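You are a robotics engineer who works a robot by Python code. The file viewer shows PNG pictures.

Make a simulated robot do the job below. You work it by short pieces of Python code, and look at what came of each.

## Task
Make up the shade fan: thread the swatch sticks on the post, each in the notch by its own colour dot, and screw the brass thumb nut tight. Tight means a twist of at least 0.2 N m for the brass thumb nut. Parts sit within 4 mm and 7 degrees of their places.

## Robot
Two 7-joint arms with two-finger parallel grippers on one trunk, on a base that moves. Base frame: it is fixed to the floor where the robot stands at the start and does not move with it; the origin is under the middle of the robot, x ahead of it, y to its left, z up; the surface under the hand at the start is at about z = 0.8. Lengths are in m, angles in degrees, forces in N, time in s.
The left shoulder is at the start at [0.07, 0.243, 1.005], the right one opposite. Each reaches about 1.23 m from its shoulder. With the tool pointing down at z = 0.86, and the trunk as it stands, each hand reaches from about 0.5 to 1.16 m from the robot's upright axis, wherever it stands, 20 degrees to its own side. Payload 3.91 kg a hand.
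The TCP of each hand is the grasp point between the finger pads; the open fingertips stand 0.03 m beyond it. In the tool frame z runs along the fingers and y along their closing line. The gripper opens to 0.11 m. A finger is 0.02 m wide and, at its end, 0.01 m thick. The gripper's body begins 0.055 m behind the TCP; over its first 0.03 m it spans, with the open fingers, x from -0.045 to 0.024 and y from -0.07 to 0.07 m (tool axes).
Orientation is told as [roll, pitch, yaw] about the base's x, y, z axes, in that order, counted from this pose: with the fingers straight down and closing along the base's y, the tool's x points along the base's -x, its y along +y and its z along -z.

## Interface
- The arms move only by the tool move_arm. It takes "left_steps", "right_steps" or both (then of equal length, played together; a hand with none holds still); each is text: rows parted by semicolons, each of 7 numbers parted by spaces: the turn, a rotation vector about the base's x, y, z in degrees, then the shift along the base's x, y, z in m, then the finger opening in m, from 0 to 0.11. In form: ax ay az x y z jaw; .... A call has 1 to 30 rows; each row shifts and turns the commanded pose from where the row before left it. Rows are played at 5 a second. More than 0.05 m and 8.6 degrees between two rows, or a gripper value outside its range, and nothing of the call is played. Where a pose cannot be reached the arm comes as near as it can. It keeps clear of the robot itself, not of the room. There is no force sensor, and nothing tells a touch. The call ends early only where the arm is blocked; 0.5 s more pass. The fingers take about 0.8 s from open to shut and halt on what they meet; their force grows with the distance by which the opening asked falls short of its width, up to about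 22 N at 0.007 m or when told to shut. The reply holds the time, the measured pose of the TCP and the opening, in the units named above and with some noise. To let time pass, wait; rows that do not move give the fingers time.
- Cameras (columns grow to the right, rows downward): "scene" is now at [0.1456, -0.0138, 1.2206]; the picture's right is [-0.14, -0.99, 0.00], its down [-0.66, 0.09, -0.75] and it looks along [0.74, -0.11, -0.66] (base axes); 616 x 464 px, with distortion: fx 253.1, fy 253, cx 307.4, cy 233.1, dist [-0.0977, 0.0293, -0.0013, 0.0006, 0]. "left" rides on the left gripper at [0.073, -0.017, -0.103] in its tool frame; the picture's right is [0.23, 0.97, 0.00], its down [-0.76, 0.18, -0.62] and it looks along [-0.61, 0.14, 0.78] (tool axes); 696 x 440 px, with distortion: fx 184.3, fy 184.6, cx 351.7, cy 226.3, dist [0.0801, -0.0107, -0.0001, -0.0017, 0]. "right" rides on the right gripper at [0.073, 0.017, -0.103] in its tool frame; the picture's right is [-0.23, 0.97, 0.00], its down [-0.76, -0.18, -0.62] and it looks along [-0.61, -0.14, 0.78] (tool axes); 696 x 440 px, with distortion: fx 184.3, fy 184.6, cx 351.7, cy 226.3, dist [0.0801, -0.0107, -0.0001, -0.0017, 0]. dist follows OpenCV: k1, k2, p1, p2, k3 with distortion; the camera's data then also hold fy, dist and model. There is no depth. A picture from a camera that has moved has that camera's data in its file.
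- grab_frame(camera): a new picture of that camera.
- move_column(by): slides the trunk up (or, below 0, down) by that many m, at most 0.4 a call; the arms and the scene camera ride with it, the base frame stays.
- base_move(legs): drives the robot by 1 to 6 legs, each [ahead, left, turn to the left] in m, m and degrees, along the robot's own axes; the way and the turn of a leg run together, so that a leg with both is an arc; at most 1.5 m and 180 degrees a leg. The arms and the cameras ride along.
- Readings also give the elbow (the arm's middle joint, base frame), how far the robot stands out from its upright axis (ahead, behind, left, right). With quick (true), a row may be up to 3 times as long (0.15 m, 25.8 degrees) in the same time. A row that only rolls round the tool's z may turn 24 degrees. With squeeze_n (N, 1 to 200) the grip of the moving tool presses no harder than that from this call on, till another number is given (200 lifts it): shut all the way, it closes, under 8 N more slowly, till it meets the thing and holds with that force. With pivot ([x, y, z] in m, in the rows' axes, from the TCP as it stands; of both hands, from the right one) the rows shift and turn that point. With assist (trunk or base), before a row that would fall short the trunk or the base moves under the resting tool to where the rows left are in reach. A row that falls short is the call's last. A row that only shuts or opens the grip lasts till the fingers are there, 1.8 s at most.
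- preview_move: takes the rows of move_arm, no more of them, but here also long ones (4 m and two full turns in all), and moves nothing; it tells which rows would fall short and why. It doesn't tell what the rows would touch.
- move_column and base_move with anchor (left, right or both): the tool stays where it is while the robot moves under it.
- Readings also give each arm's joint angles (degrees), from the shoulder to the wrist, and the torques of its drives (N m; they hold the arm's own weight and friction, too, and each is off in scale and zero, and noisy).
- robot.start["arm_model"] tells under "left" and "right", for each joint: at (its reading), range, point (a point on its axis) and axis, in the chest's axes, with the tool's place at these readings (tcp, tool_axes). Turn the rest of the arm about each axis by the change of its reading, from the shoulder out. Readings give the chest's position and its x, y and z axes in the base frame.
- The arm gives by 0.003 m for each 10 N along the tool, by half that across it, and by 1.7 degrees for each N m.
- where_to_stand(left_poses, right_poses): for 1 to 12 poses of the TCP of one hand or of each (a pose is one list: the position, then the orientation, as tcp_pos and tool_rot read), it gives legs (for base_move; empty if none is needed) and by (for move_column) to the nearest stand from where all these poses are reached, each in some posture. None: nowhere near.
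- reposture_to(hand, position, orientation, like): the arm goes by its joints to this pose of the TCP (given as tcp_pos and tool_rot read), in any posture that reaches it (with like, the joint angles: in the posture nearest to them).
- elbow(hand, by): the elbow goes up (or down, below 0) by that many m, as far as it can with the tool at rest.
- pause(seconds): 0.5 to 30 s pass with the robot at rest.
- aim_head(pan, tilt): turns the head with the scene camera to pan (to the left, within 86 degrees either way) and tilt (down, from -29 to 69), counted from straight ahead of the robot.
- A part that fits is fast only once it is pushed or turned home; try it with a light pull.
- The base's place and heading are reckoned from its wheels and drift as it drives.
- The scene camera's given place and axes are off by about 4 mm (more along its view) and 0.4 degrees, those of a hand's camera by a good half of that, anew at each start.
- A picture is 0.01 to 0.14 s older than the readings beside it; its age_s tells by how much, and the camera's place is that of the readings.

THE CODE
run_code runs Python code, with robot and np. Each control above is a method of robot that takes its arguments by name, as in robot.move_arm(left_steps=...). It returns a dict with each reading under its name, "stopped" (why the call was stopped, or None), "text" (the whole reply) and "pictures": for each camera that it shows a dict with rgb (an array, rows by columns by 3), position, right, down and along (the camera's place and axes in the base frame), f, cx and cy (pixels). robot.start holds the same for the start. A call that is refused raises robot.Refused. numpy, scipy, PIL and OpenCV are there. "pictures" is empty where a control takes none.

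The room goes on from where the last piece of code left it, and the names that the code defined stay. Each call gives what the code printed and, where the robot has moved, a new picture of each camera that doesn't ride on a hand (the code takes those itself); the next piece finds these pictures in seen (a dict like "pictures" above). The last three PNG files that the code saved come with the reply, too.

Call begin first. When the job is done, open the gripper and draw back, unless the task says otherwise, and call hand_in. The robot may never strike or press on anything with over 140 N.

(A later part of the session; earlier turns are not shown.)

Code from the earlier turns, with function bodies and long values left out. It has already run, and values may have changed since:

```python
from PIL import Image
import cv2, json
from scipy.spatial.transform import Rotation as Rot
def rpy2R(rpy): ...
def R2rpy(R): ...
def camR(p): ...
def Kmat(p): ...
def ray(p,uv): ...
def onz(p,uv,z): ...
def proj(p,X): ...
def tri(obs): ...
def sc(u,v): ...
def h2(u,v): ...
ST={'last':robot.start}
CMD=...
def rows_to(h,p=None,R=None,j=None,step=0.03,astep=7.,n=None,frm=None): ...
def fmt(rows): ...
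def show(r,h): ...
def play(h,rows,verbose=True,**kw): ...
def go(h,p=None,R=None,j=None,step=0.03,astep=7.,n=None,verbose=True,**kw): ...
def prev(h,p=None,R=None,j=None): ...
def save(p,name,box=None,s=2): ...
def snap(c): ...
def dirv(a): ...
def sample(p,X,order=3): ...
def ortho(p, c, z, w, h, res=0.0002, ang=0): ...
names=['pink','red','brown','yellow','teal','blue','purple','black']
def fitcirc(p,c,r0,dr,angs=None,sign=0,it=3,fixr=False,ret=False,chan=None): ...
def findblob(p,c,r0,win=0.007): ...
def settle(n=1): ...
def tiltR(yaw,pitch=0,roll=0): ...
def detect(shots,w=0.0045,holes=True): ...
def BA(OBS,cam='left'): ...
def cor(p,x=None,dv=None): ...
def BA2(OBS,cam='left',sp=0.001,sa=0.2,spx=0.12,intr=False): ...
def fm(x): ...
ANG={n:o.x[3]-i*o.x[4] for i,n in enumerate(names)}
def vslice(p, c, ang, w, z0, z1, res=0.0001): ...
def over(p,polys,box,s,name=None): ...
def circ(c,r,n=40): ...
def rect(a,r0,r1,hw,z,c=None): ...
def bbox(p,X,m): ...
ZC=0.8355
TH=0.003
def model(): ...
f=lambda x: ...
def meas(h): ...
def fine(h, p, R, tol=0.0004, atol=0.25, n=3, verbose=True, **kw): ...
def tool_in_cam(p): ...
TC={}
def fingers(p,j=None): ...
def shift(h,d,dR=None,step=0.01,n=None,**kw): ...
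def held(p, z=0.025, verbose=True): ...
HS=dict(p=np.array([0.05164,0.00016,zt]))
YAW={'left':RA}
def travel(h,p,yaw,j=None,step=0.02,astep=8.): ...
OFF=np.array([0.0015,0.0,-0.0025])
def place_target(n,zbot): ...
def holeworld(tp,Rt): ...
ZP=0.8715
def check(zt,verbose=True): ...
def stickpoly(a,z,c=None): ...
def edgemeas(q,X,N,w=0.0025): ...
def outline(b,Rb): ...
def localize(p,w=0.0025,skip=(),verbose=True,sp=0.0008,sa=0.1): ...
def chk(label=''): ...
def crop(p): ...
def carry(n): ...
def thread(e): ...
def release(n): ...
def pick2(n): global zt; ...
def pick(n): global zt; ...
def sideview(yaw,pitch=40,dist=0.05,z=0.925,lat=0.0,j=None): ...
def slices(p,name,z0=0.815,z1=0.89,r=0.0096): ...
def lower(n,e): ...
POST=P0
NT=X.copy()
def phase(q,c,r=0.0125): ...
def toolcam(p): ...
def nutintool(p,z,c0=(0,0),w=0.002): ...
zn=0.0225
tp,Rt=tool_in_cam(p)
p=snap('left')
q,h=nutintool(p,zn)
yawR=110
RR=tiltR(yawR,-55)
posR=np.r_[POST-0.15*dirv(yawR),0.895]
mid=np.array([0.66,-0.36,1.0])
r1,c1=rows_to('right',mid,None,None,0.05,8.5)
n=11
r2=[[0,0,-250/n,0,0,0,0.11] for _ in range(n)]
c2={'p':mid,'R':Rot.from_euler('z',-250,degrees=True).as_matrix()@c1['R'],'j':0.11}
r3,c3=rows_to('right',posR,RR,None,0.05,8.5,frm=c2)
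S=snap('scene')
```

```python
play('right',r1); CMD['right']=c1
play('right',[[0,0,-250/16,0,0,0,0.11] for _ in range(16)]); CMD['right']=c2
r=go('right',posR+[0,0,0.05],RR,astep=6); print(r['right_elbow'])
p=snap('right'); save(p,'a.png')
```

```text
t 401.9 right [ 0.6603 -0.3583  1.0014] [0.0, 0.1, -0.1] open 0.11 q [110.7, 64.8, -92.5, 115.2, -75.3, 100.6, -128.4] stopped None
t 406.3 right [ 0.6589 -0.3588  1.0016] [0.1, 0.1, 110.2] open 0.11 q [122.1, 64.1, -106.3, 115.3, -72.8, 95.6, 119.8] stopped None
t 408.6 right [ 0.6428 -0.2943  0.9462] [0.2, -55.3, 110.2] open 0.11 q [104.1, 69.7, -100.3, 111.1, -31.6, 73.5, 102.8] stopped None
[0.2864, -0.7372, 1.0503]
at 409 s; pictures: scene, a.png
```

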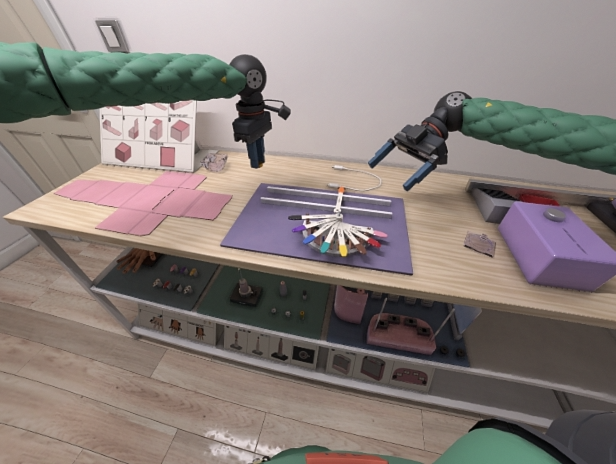

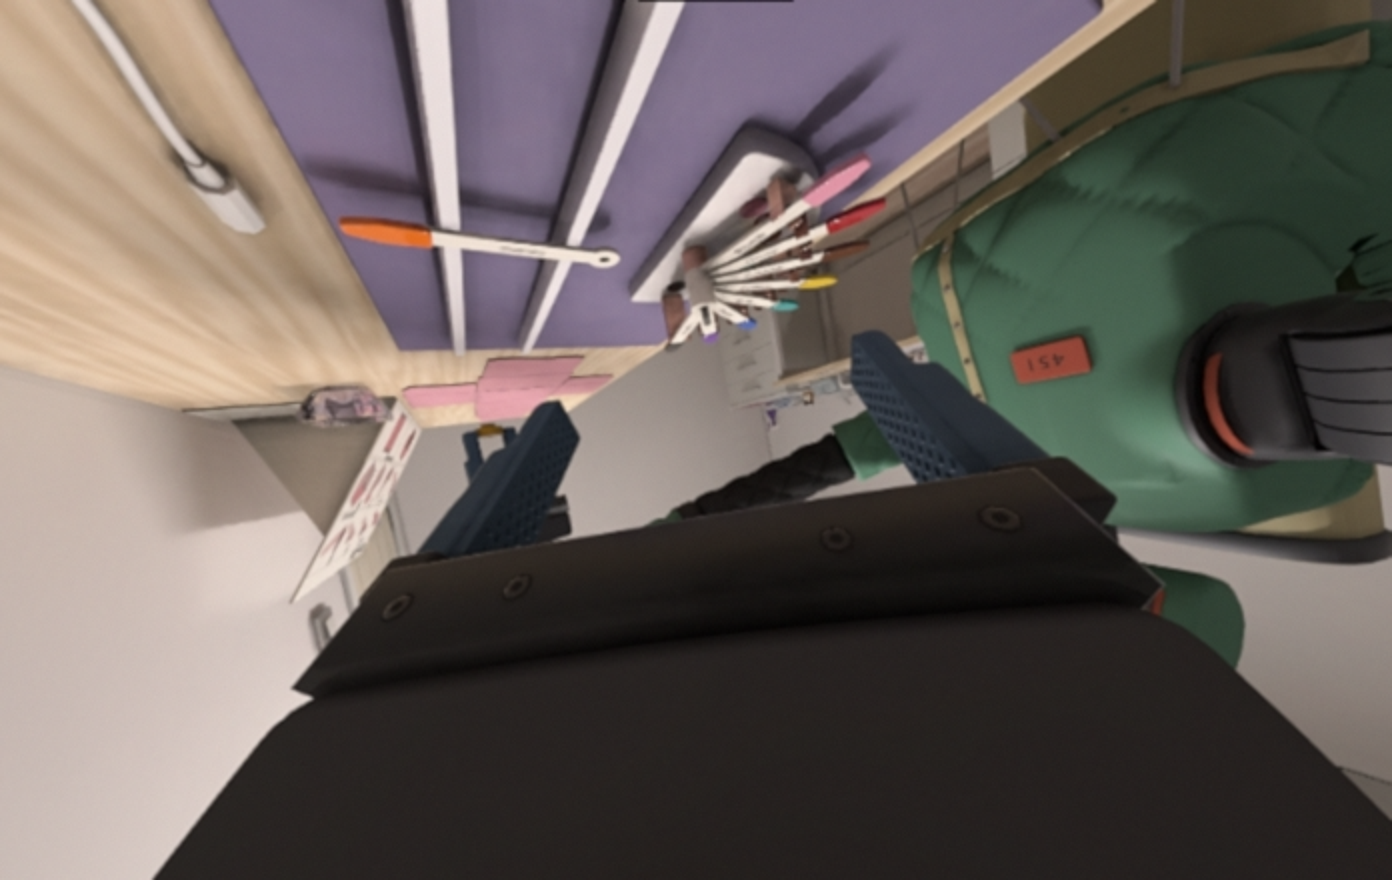

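```python
r=go('right',np.r_[POST-0.14*dirv(yawR),0.90],RR,step=0.015); print(r['right_elbow'])
pR0=snap('right')
HS['p']=np.array([0.00014,0.00018,zn+0.0098-0.003])   # so that chk reports the nut's underside against the post top
travel('left',np.r_[POST+OFF[:2]+[0,0.002],0.922],160.3); show(ST['last'],'left')
p,tp,Rt,e=chk('high'); print(p['feat']); q,h=nutintool(p,zn)
def rview(s=10,w=40,hh=36):
    pr=snap('right'); uu=proj(pr,np.r_[POST,0.865])[0].astype(int)
    im=pr['rgb'][uu[1]-hh:uu[1]+hh,uu[0]-w:uu[0]+w][::-1,::-1]
    return pr,cv2.resize(im,None,fx=s,fy=s,interpolation=cv2.INTER_CUBIC)
pr,im=rview(); Image.fromarray(im).save('a.png')
over(cor(p),[(circ(np.r_[POST,ZP],0.0023),(255,0,0)),(circ(np.r_[POST,0.8598],0.0096),(0,255,0))],np.array([250,70,470,250]),5,'b.png');
```

```text
t 409.8 right [ 0.6408 -0.2839  0.9018] [0.1, -55.2, 110.2] open 0.11 q [100.1, 69.5, -101.2, 112.3, -33.8, 70.1, 100.3] stopped None
[0.2911, -0.7335, 1.0428]
t 413.6 left [ 0.5939 -0.1542  0.9257] [-0.1, -0.2, 160.4] open 0.0246 q [121.2, 12.4, -108.9, 110.1, -64.1, 70.5, 68.4] stopped None
high err mm [-0.11 -1.63 23.21] rpy [ -0.14  -0.26 160.27] 1 40
(['horange'], 40)
nut hole in tool [  0.17   0.07 -22.5 ] r 3.02 q 0.80
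at 414 s; pictures: scene, a.png, b.png
```

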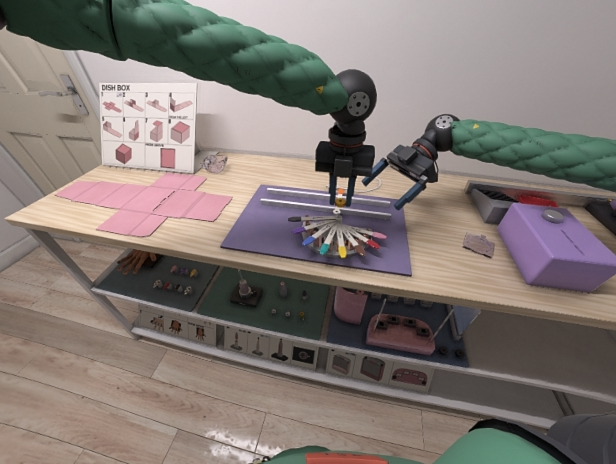

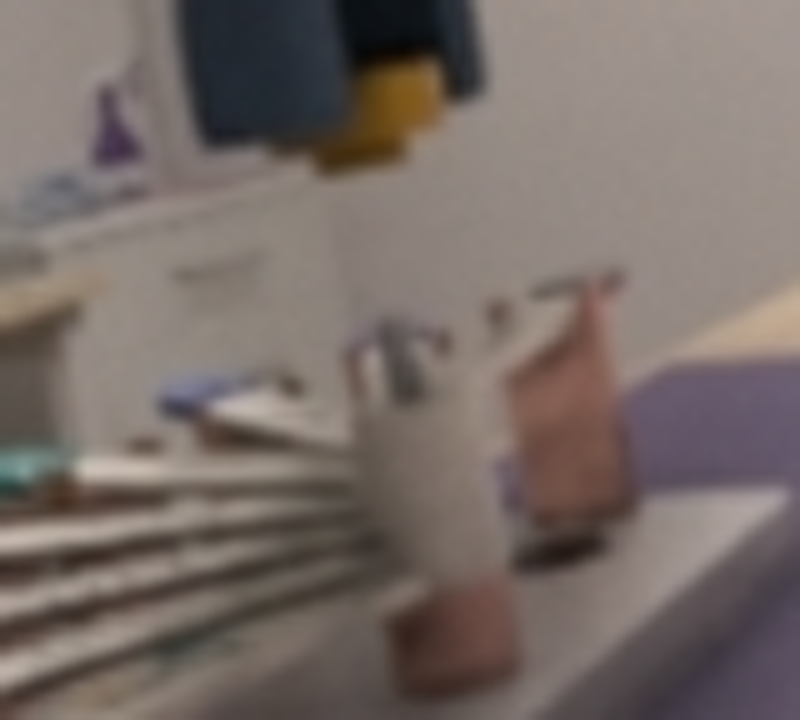

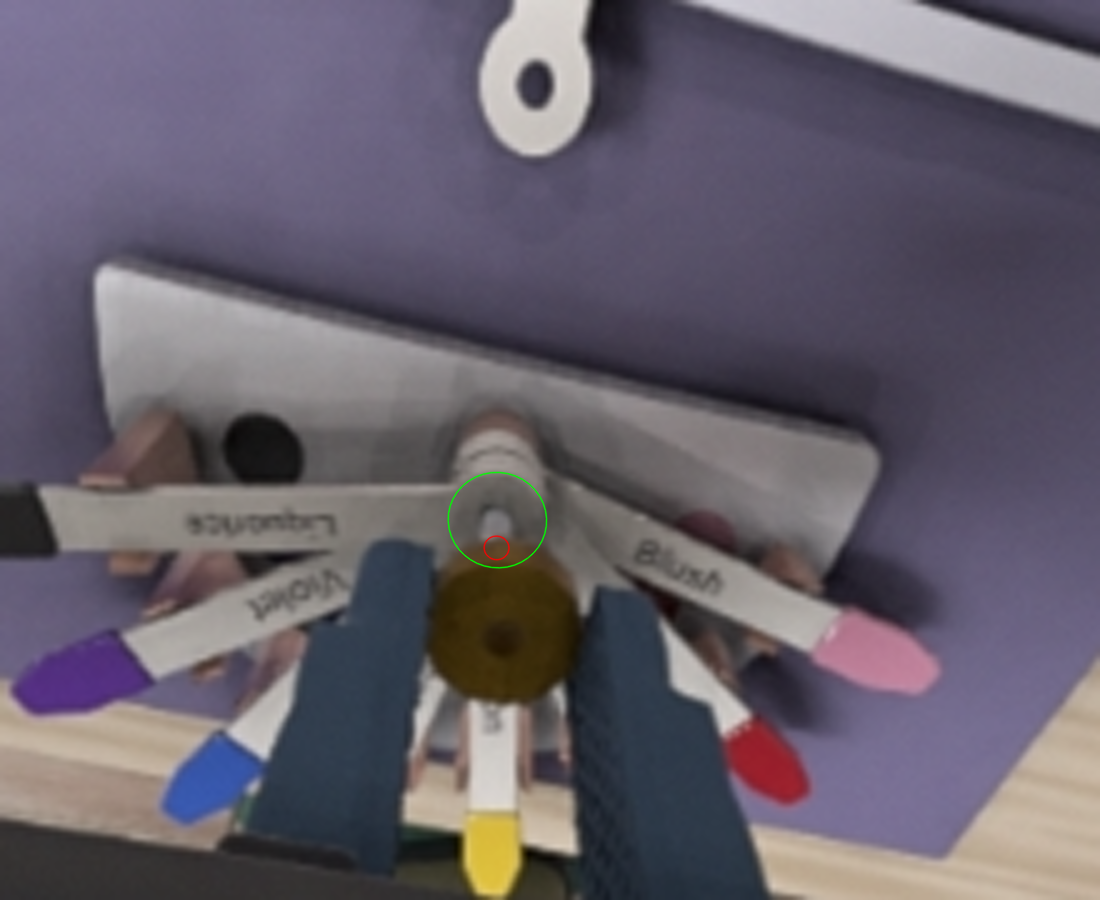

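```python
def rslice(pr,z0=0.82,z1=0.915,w=0.06,res=0.0001,avg=None):
    q=cor(pr); v=POST-q['position'][:2]; a=np.degrees(np.arctan2(v[1],v[0]))
    return vslice(q,POST,a-90,w,z0,z1,res),a
def rsnap(n=4):
    ps=[robot.grab_frame(camera='right')['pictures']['right'] for i in range(n-1)]
    pr=snap('right'); pr['rgb']=np.mean([x['rgb'].astype(float) for x in ps+[pr]],0).round().astype(np.uint8); return pr
pr=rsnap(); im,a=rslice(pr); print(a,pr['position'],tp)
im0,_=rslice(pR0)
Image.fromarray(np.hstack([im0,im])).save('a.png')
```

```text
106.20354354514721 [ 0.6679 -0.4078  0.9013] [ 0.5939 -0.155   0.927 ]
at 414 s; pictures: a.png
```

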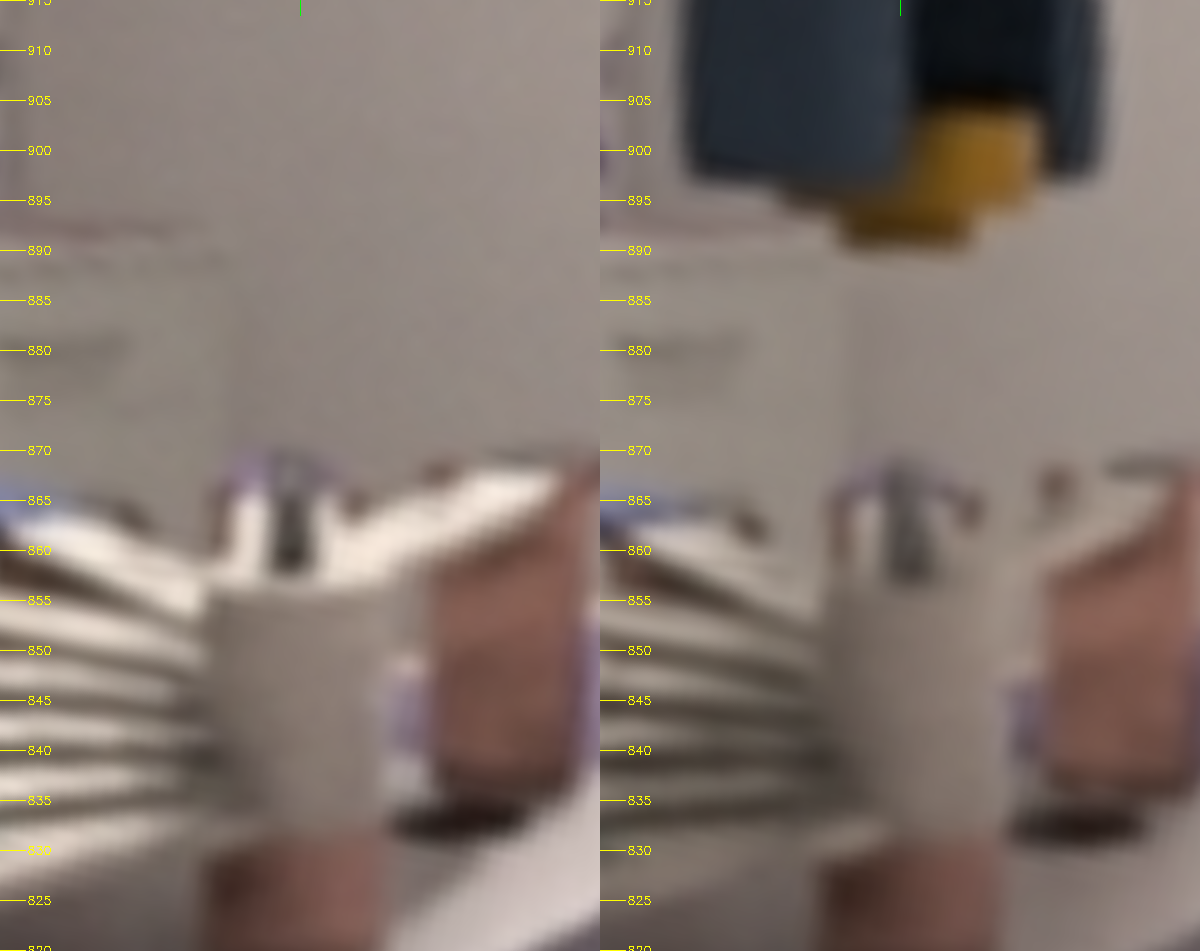

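```python
ZH=0.036
HS['p']=np.array([0.0,0.00015,ZH-0.003])
def chk2(label=''):
    p=snap('left'); tp,Rt=localize(p,verbose=False)
    e=holeworld(tp,Rt)-np.r_[POST,ZP+0.003]
    print(label,'err mm',np.round(e*1000,2),'rpy',np.round(R2rpy(Rt),2),p['feat'],'cmd-true z %.2f'%((CMD['left']['p'][2]-tp[2])*1000),'tq',ST['last']['left_joint torques'])
    return p,tp,Rt,e
p,tp,Rt,e=chk2()
shift('left',np.r_[0,0,0.004]-e,step=0.004); p,tp,Rt,e=chk2()
for k in range(5):
    shift('left',np.r_[0,0,0.002]-e*[0.7,0.7,1]); p,tp,Rt,e=chk2()
    if np.linalg.norm(e[:2])<0.0003: break
q,h=nutintool(p,zn,w=0.0012)
pr=rsnap(); im,a=rslice(pr,0.83,0.90,0.06,0.00008); Image.fromarray(im).save('a.png')
over(cor(p),[(circ(np.r_[POST,ZP],0.0023),(255,0,0)),(circ(np.r_[POST,0.8598],0.0096),(0,255,0))],np.array([300,130,410,230]),8,'b.png');
```

```text
err mm [-0.25 -1.53 19.49] rpy [ -0.14  -0.26 160.27] (['horange'], 40) cmd-true z -4.99 tq [44.37, 6.73, 14.88, -8.29, 0.13, -0.27, -0.05]
 err mm [-0.08  0.26  3.82] rpy [ -0.13  -0.34 160.3 ] (['dblack', 'horange'], 40) cmd-true z -4.81 tq [44.14, 5.99, 14.9, -7.08, 0.1, -0.28, 0.04]
 err mm [ 0.07 -0.25  1.53] rpy [ -0.13  -0.32 160.31] (['dblack', 'horange'], 40) cmd-true z -4.34 tq [44.49, 6.24, 14.82, -7.67, -0.01, -0.43, -0.1]
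nut hole in tool [  0.28  -0.09 -22.5 ] r 2.86 q 0.72
at 416 s; pictures: scene, a.png, b.png
```

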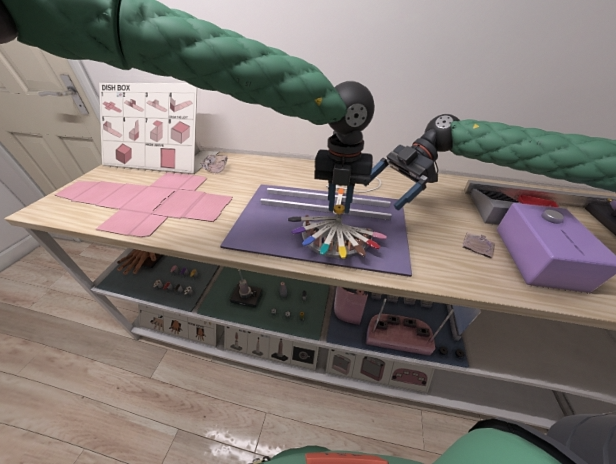

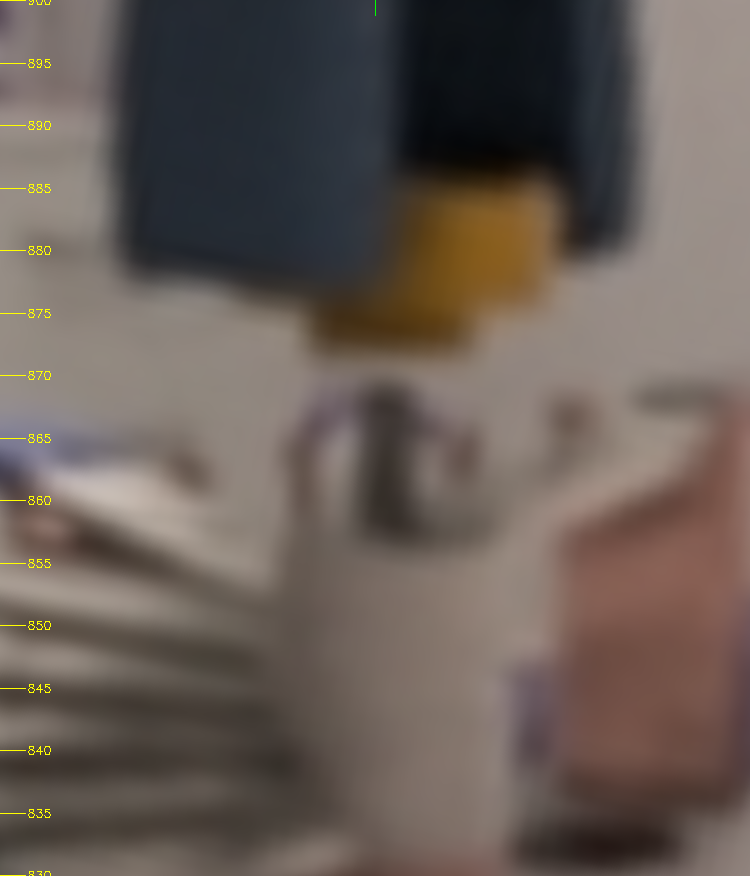

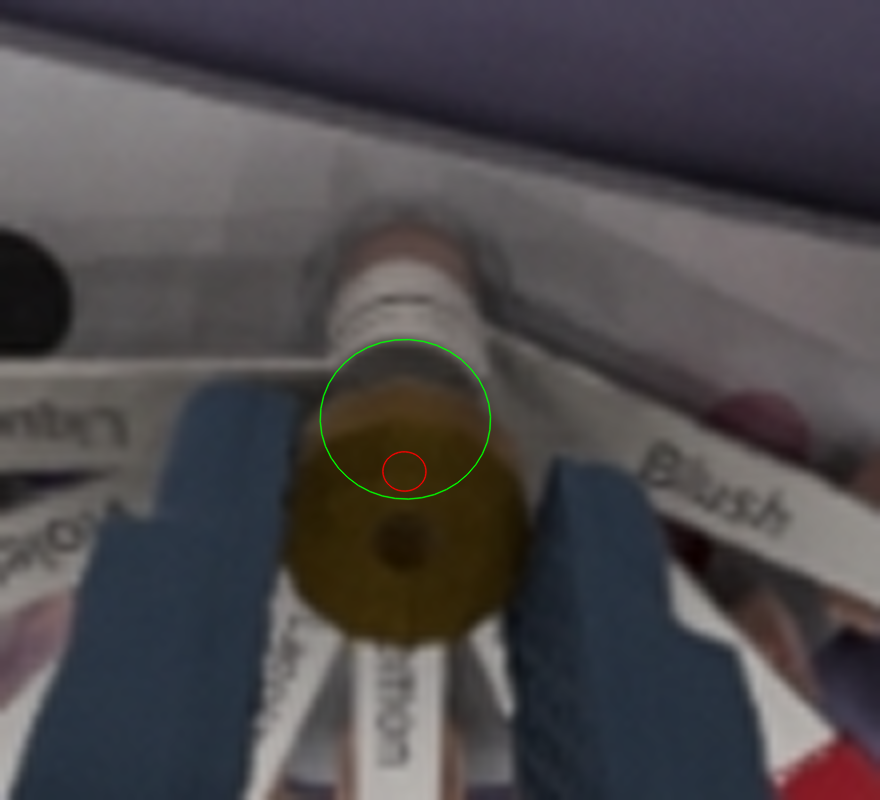

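```python
ims=[]; base=-0.0046
for k in range(6):
    shift('left',np.r_[-0.4*e[:2],-0.0013]); p,tp,Rt,e=chk2()
    pr=rsnap(2); im,a=rslice(pr,0.85,0.895,0.04,0.0001); ims.append(im)
    if CMD['left']['p'][2]-tp[2]<base-0.0009: print('stall'); break
while len(ims)%3: ims.append(0*ims[0])
Image.fromarray(np.vstack([np.hstack(ims[i:i+3]) for i in range(0,len(ims),3)])).save('a.png')
over(cor(p),[(circ(np.r_[POST,ZP],0.0023),(255,0,0)),(circ(np.r_[POST,0.8598],0.0096),(0,255,0))],np.array([300,130,410,230]),8,'b.png');
```

```text
err mm [-0.28  0.17  0.61] rpy [ -0.1   -0.38 160.32] (['dblack', 'horange'], 40) cmd-true z -4.72 tq [45.15, 5.65, 14.82, -6.98, 0.07, -0.24, 0.1]
 err mm [-0.3  -0.47 -0.58] rpy [ -0.24  -0.21 160.33] (['dblack', 'horange'], 40) cmd-true z -4.83 tq [43.99, 6.46, 14.72, -7.59, 0.09, -0.34, -0.07]
 err mm [-0.09 -0.21 -2.3 ] rpy [ -0.21  -0.29 160.3 ] (['dblack', 'horange'], 40) cmd-true z -4.41 tq [45.2, 5.96, 15.33, -7.3, 0.02, -0.3, 0.16]
 err mm [ 0.1   0.18 -3.36] rpy [ -0.18  -0.35 160.33] (['dblack', 'horange'], 40) cmd-true z -4.65 tq [44.65, 5.84, 15.22, -7.68, 0.01, -0.41, -0.07]
 err mm [ 0.14  0.27 -4.88] rpy [ -0.15  -0.38 160.28] (['dblack', 'horange'], 40) cmd-true z -4.43 tq [44.72, 6.13, 14.61, -7.47, -0.1, -0.11, -0.01]
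 err mm [ 0.21  0.26 -6.24] rpy [ -0.15   0.1  160.32] (['dblack', 'horange'], 40) cmd-true z -4.37 tq [45.64, 5.46, 13.87, -7.67, 0.01, -0.35, 0.2]
at 423 s; pictures: scene, a.png, b.png
```

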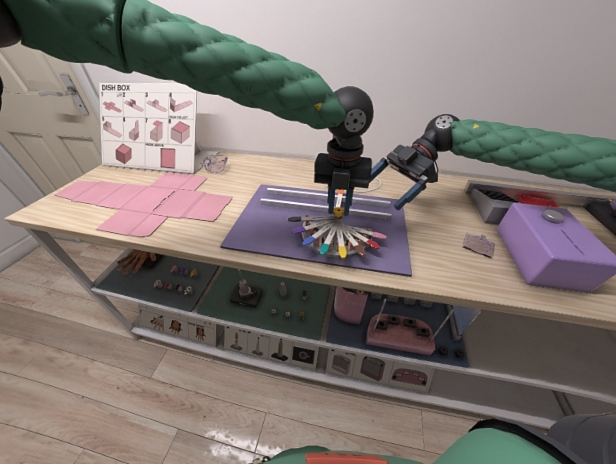

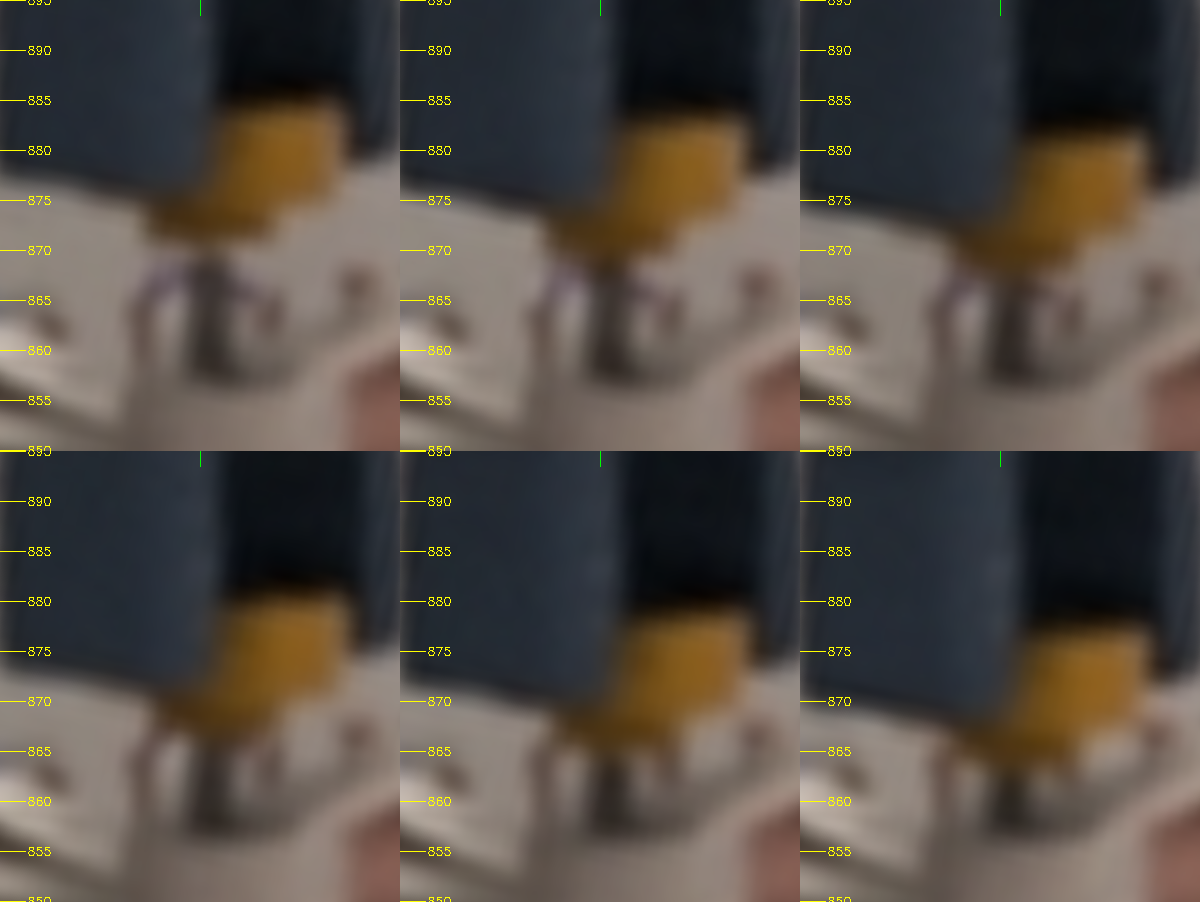

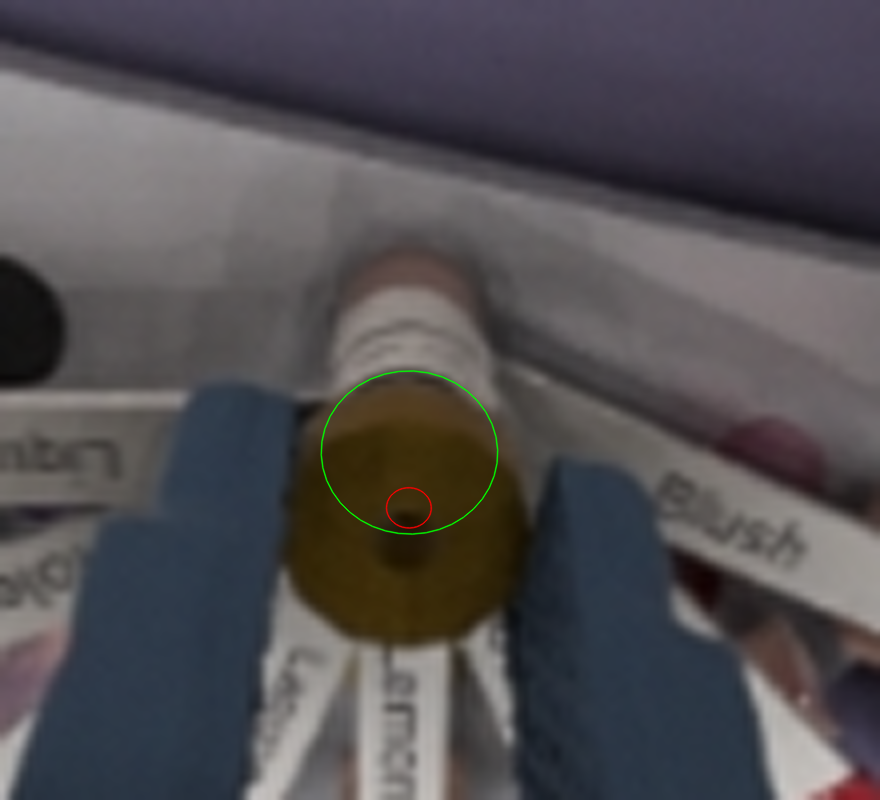

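```python
ims=[]
for k in range(6):
    shift('left',np.r_[-0.4*e[:2],-0.001]); p,tp,Rt,e=chk2()
    pr=rsnap(2); im,a=rslice(pr,0.85,0.895,0.04,0.0001); ims.append(im)
    if CMD['left']['p'][2]-tp[2]<base-0.0009: print('stall'); break
while len(ims)%3: ims.append(0*ims[0])
Image.fromarray(np.vstack([np.hstack(ims[i:i+3]) for i in range(0,len(ims),3)])).save('a.png')
over(cor(p),[(circ(np.r_[POST,ZP],0.0023),(255,0,0)),(circ(np.r_[POST,0.8598],0.0096),(0,255,0))],np.array([300,130,410,230]),8,'b.png');
```

```text
err mm [ 0.1  -0.36 -6.98] rpy [ -0.26   0.   160.27] (['dblack', 'horange'], 40) cmd-true z -4.63 tq [44.32, 6.25, 15.2, -7.83, -0.14, -0.36, 0.04]
 err mm [ 0.4   0.01 -8.2 ] rpy [ -0.36  -0.03 160.28] (['dblack', 'horange'], 40) cmd-true z -4.41 tq [44.44, 5.95, 14.69, -7.69, 0.02, -0.17, -0.06]
 err mm [ 0.16  0.17 -8.99] rpy [ -0.24  -0.02 160.3 ] (['dblack', 'horange'], 40) cmd-true z -4.62 tq [44.98, 6.19, 14.62, -7.47, 0.14, -0.21, -0.06]
 err mm [  0.26   0.23 -10.47] rpy [ -0.     0.12 160.27] (['dblack', 'horange'], 40) cmd-true z -4.14 tq [45.39, 5.74, 14.53, -5.73, 0.87, 0.13, -0.01]
 err mm [  0.28   0.21 -10.16] rpy [ -0.15   0.1  160.27] (['horange'], 40) cmd-true z -5.45 tq [43.82, 1.72, 15.11, -5.8, 0.8, -0.43, 0.05]
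 err mm [  0.24   0.22 -10.5 ] rpy [ -0.12   0.15 160.28] (['dblack', 'horange'], 40) cmd-true z -6.11 tq [42.31, 2.8, 14.35, -4.79, 0.61, -0.82, 0.0]
stall
at 429 s; pictures: scene, a.png, b.png
```

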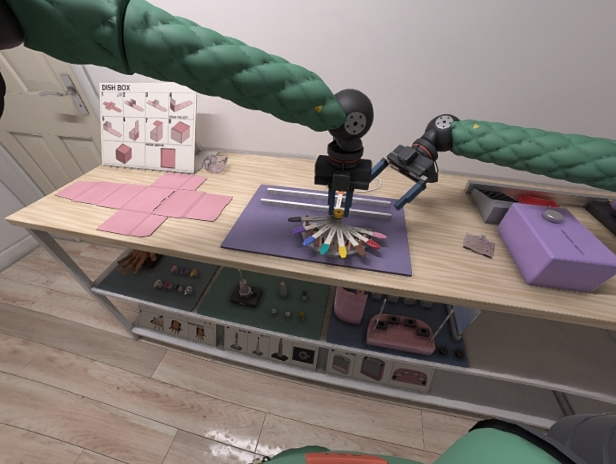

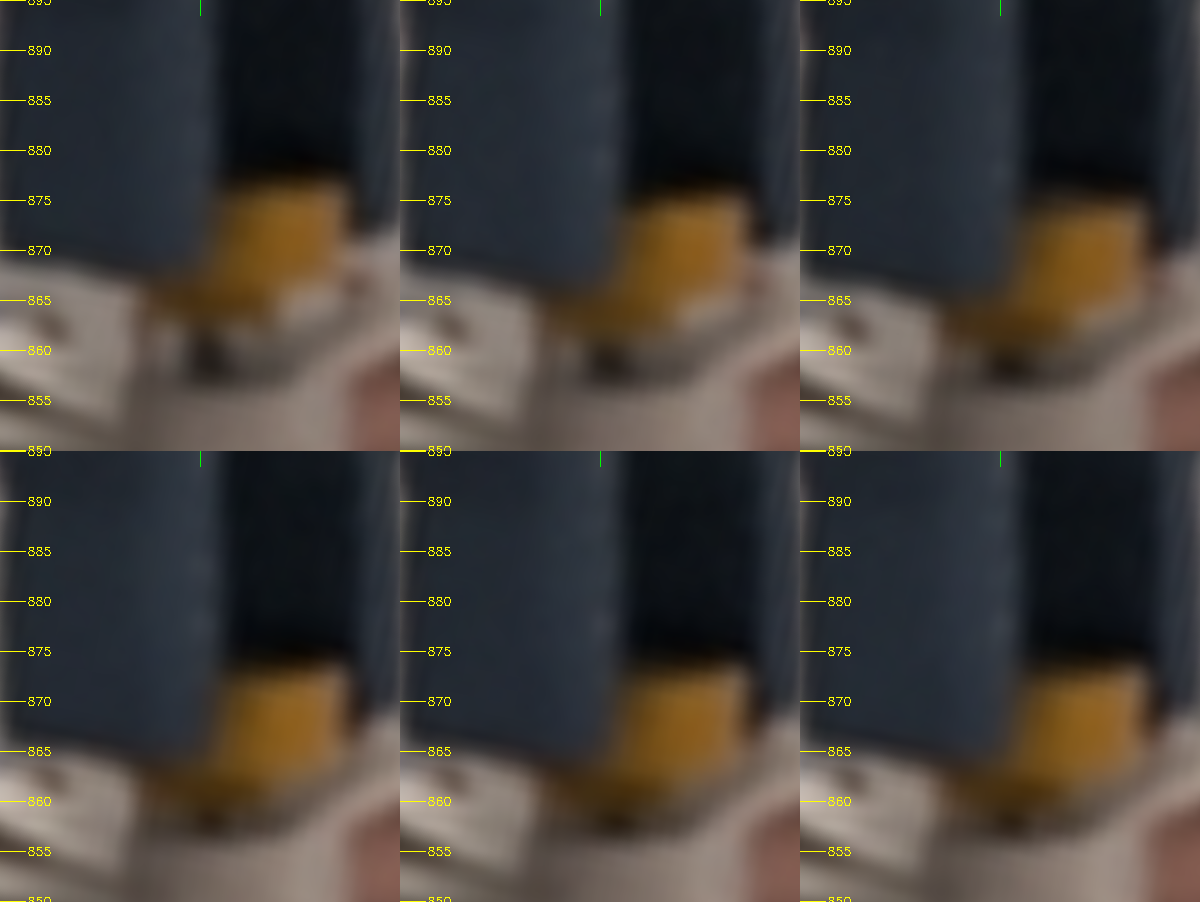

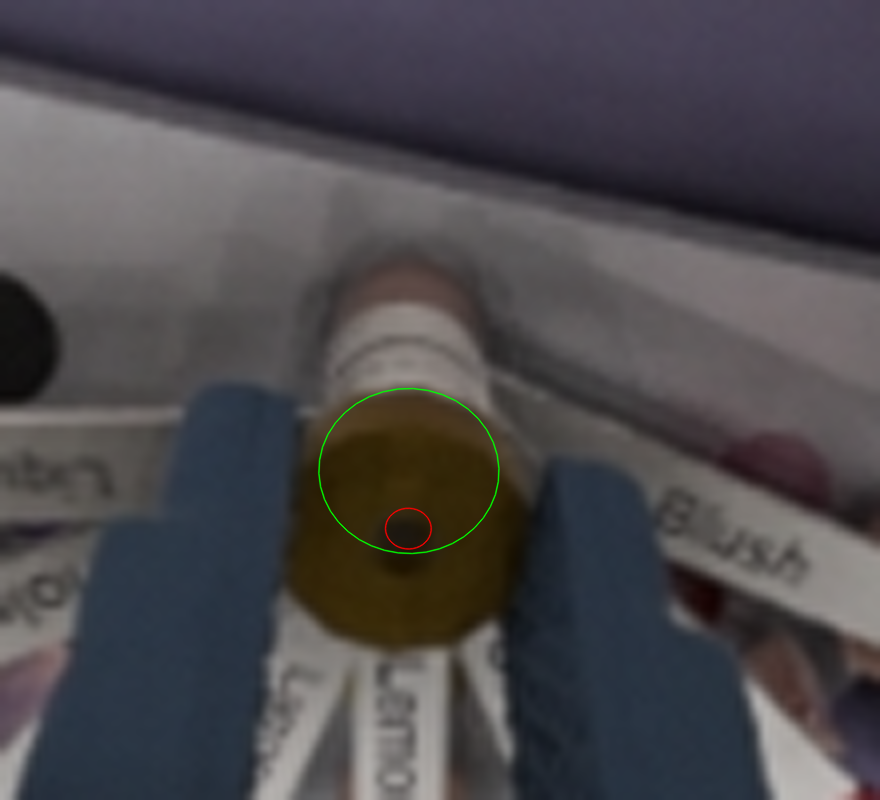

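```python
def tq(n=3):
    T=[]
    for i in range(n):
        ST['last']=robot.pause(seconds=0.5); T.append(ST['last']['left_joint torques'])
    return np.mean(T,0)
def turn(d,dz=0.0,per=5.,dxy=(0,0),**kw):
    n=int(np.ceil(abs(d)/per)); c=CMD['left']
    rows=[[0,0,d/n,dxy[0]/n,dxy[1]/n,dz/n,c['j']] for _ in range(n)]
    r=play('left',rows,verbose=False,**kw)
    CMD['left']={'p':c['p']+[dxy[0],dxy[1],dz],'R':Rot.from_euler('z',d,degrees=True).as_matrix()@c['R'],'j':c['j']}; YAW['left']+=d
    return r
def state(n=3):
    T=tq(n); p=snap('left'); tp,Rt=localize(p,verbose=False); e=holeworld(tp,Rt)-np.r_[POST,ZP+0.003]
    yv=R2rpy(Rt)[2]; yc=R2rpy(CMD['left']['R'])[2]; yr=ST['last']['left_tool_rot'][2]
    w=lambda a:(a+180)%360-180
    print('yaw %.1f vis-cmd %.2f read-cmd %.2f'%(YAW['left'],w(yv-yc),w(yr-yc)),'e',np.round(e*1000,2),'cmd-z %.2f'%((CMD['left']['p'][2]-tp[2])*1000),'tq',np.round(T,2),'open',ST['last']['left_opening'],'q7',ST['last']['left_joint angles'][6],len(p['feat'][0]),p['feat'][1])
    return p,e,T
def nutcrop(p,s=5): return over(cor(p),[],np.array([310,150,390,220]),s)
shift('left',[0,0,0.0005]); p,e,T=state(4); ims=[nutcrop(p)]; pr=rsnap(2); rs=[rslice(pr,0.85,0.885,0.04,0.0001)[0]]
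for k in range(5):
    turn(-20,-0.001*20/360); p,e,T=state(); ims.append(nutcrop(p)); pr=rsnap(2); rs.append(rslice(pr,0.85,0.885,0.04,0.0001)[0])
    if abs(T[6])>0.25: break
def sheet(ims,name,k=3):
    ims=list(ims)
    while len(ims)%k: ims.append(0*ims[0])
    Image.fromarray(np.vstack([np.hstack(ims[i:i+k]) for i in range(0,len(ims),k)])).save(name)
sheet(ims,'a.png'); sheet(rs,'b.png')
```

```text
yaw 160.3 vis-cmd -0.02 read-cmd 0.00 e [  0.17   0.1  -10.24] cmd-z -5.87 tq [42.42  2.41 14.22 -5.48  0.63 -0.76  0.04] open 0.0237 q7 69.7 1 40
yaw 140.3 vis-cmd 0.22 read-cmd 0.40 e [  0.     0.16 -10.57] cmd-z -5.59 tq [43.12  3.42 14.39 -4.93  0.58 -0.59 -0.06] open 0.0237 q7 51.2 1 40
yaw 120.3 vis-cmd 0.16 read-cmd 0.20 e [ -0.12   0.24 -10.84] cmd-z -5.38 tq [43.65  2.34 15.37 -4.2   0.64 -0.61 -0.  ] open 0.0237 q7 32.0 1 34
yaw 100.3 vis-cmd -0.33 read-cmd 0.10 e [-0.56  0.07 -9.12] cmd-z -7.16 tq [43.79  3.18 14.23 -3.66  0.74 -0.09 -0.06] open 0.0237 q7 12.6 1 32
yaw 80.3 vis-cmd 0.10 read-cmd 0.20 e [ -0.58   0.15 -10.63] cmd-z -5.70 tq [44.39  2.89 14.76 -5.96  0.   -0.76 -0.02] open 0.0237 q7 -7.0 1 20
yaw 60.3 vis-cmd 0.03 read-cmd 0.00 e [ -0.42   0.1  -11.06] cmd-z -5.33 tq [46.1   3.77 15.17 -5.77  0.   -0.09  0.02] open 0.0237 q7 -26.6 1 23
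at 445 s; pictures: scene, a.png, b.png
```

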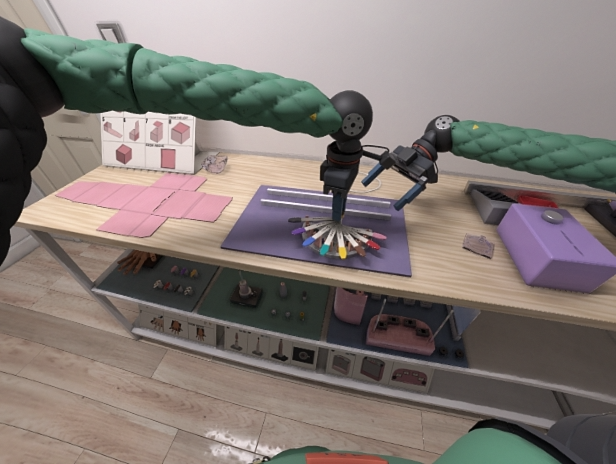

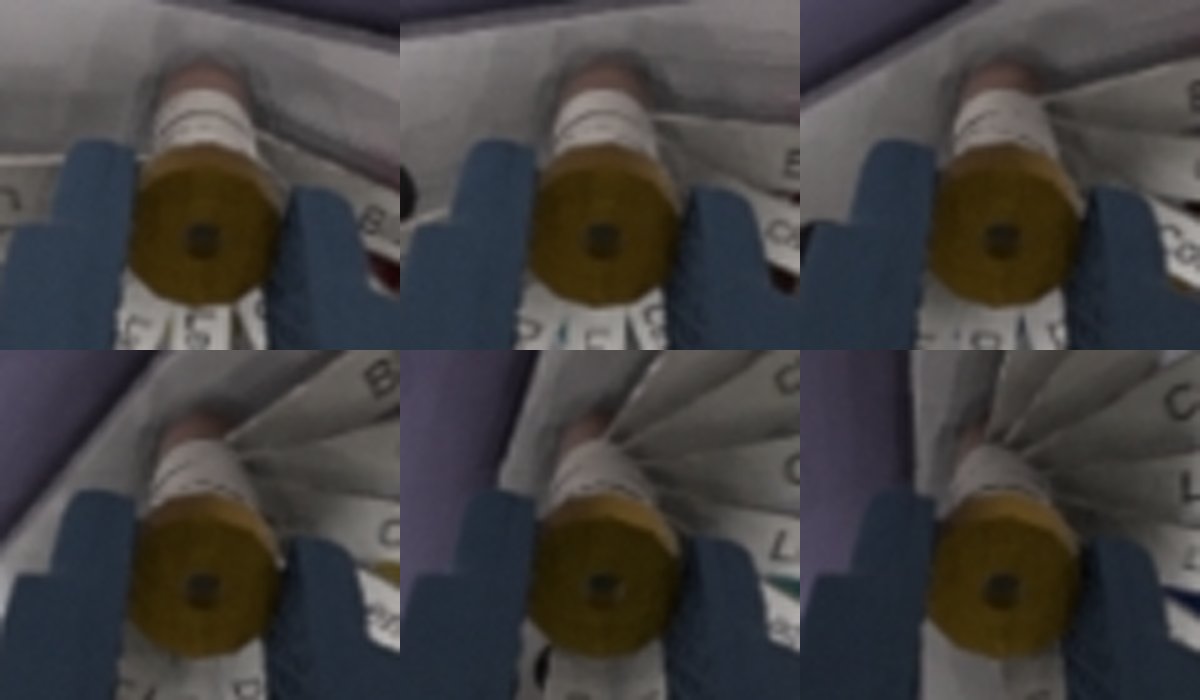

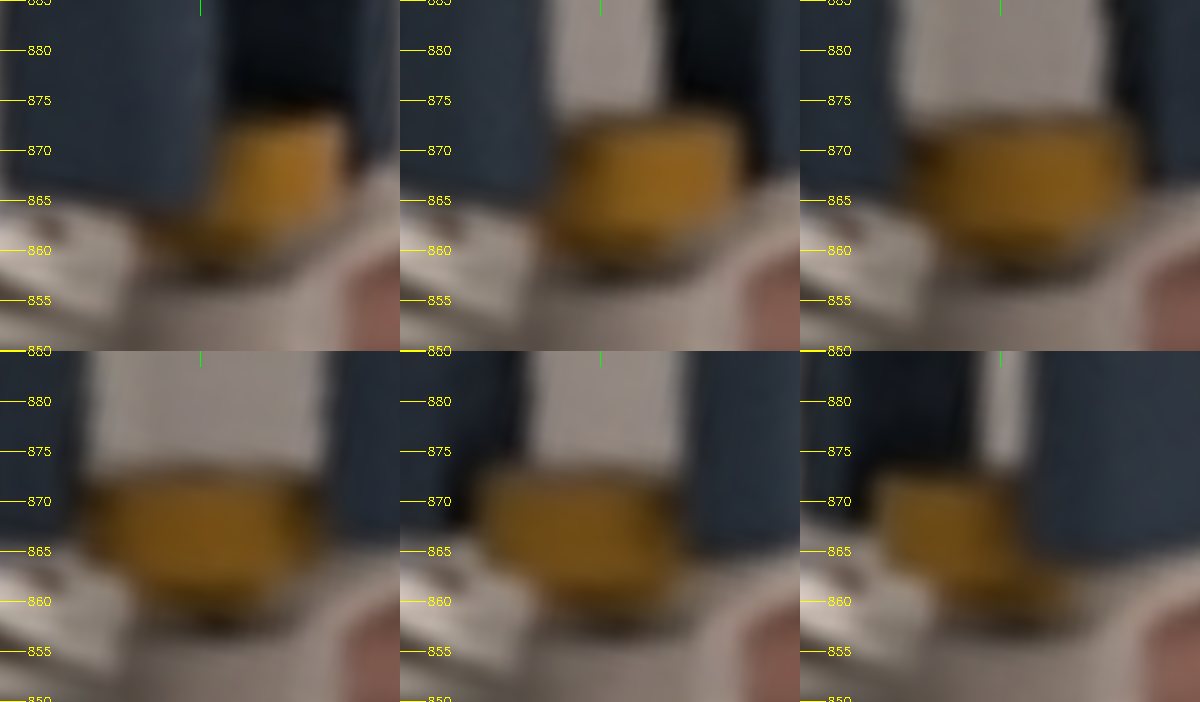

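```python
ims=[];rs=[]
for k in range(6):
    turn(-20,-0.001*20/360); p,e,T=state(); ims.append(nutcrop(p)); pr=rsnap(2); rs.append(rslice(pr,0.85,0.885,0.04,0.0001)[0])
    if abs(T[6])>0.17: break
sheet(ims,'a.png'); sheet(rs,'b.png')
```

```text
yaw 40.3 vis-cmd 0.18 read-cmd 0.20 e [ -0.38   0.26 -10.99] cmd-z -5.45 tq [45.9   4.05 15.57 -5.09 -0.01 -0.24 -0.05] open 0.0237 q7 -46.0 1 22
yaw 20.3 vis-cmd 0.25 read-cmd 0.10 e [ -0.48   0.13 -10.81] cmd-z -5.69 tq [45.66  2.21 16.9  -4.93  0.16 -1.07 -0.07] open 0.0237 q7 -65.7 0 20
yaw 0.3 vis-cmd -0.02 read-cmd 0.00 e [ -0.02  -0.22 -11.8 ] cmd-z -4.75 tq [45.77  1.3  16.25 -4.5  -0.03 -1.04 -0.05] open 0.0237 q7 -85.6 0 20
yaw -19.7 vis-cmd 0.17 read-cmd 0.20 e [ -0.19   0.19 -10.9 ] cmd-z -5.71 tq [45.72  1.45 16.93 -4.03  0.12 -1.13 -0.05] open 0.0237 q7 -105.2 0 29
yaw -39.7 vis-cmd -0.08 read-cmd -0.00 e [ -0.04   0.12 -11.21] cmd-z -5.45 tq [46.26  1.71 17.36 -4.17  0.1  -1.21 -0.13] open 0.0237 q7 -125.2 0 25
yaw -59.7 vis-cmd -0.09 read-cmd -0.10 e [  0.3    0.7  -11.32] cmd-z -5.40 tq [45.93  1.05 16.12 -3.13 -0.01 -1.16 -0.12] open 0.0237 q7 -145.1 0 16
at 461 s; pictures: scene, a.png, b.png
```

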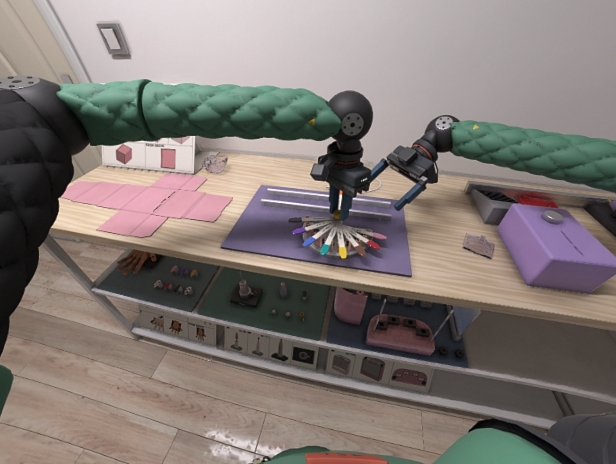

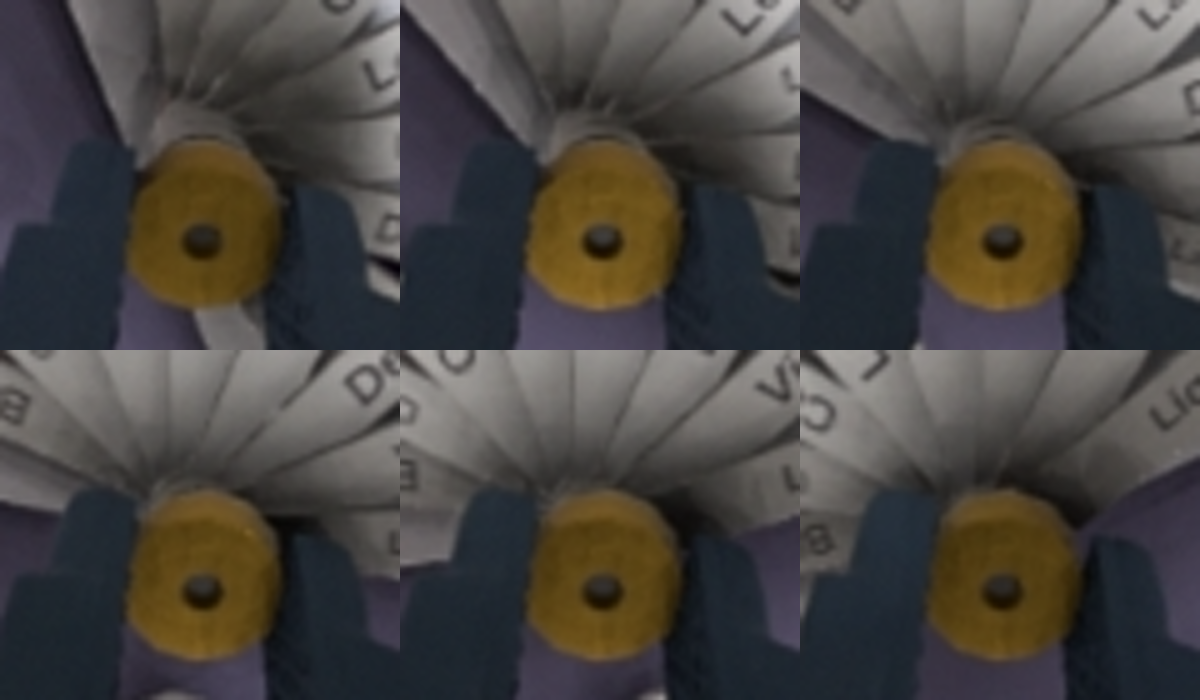

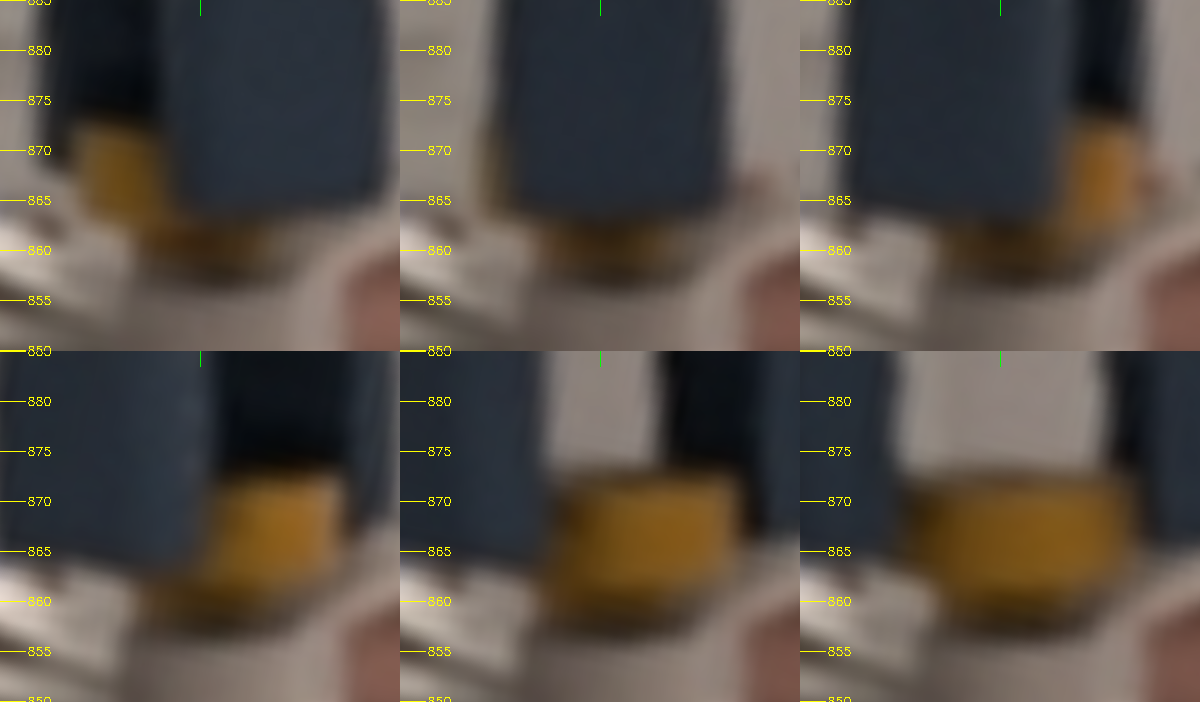

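```python
def regrip(back=270):
    go('left',j=0.04,verbose=False); 
    shift('left',[0,0,0.003])
    turn(back,per=15); 
    p,e,T=state(4)
    return p,e,T
p,e,T0=regrip()
pr=rsnap(4); Image.fromarray(rslice(pr,0.83,0.89,0.06,0.00008)[0]).save('b.png')
over(cor(p),sum([stickpoly(ANG[names[k]],ZC+TH*(k+1))[:1] for k in range(8)],[]),np.array([230,70,480,250]),5,'a.png');
```

```text
yaw 210.3 vis-cmd 0.04 read-cmd 0.10 e [-0.56  0.04 -7.2 ] cmd-z -6.52 tq [42.8   7.9  13.04 -8.37  0.02 -0.31 -0.02] open 0.0396 q7 115.8 1 24
at 469 s; pictures: scene, b.png, a.png
```

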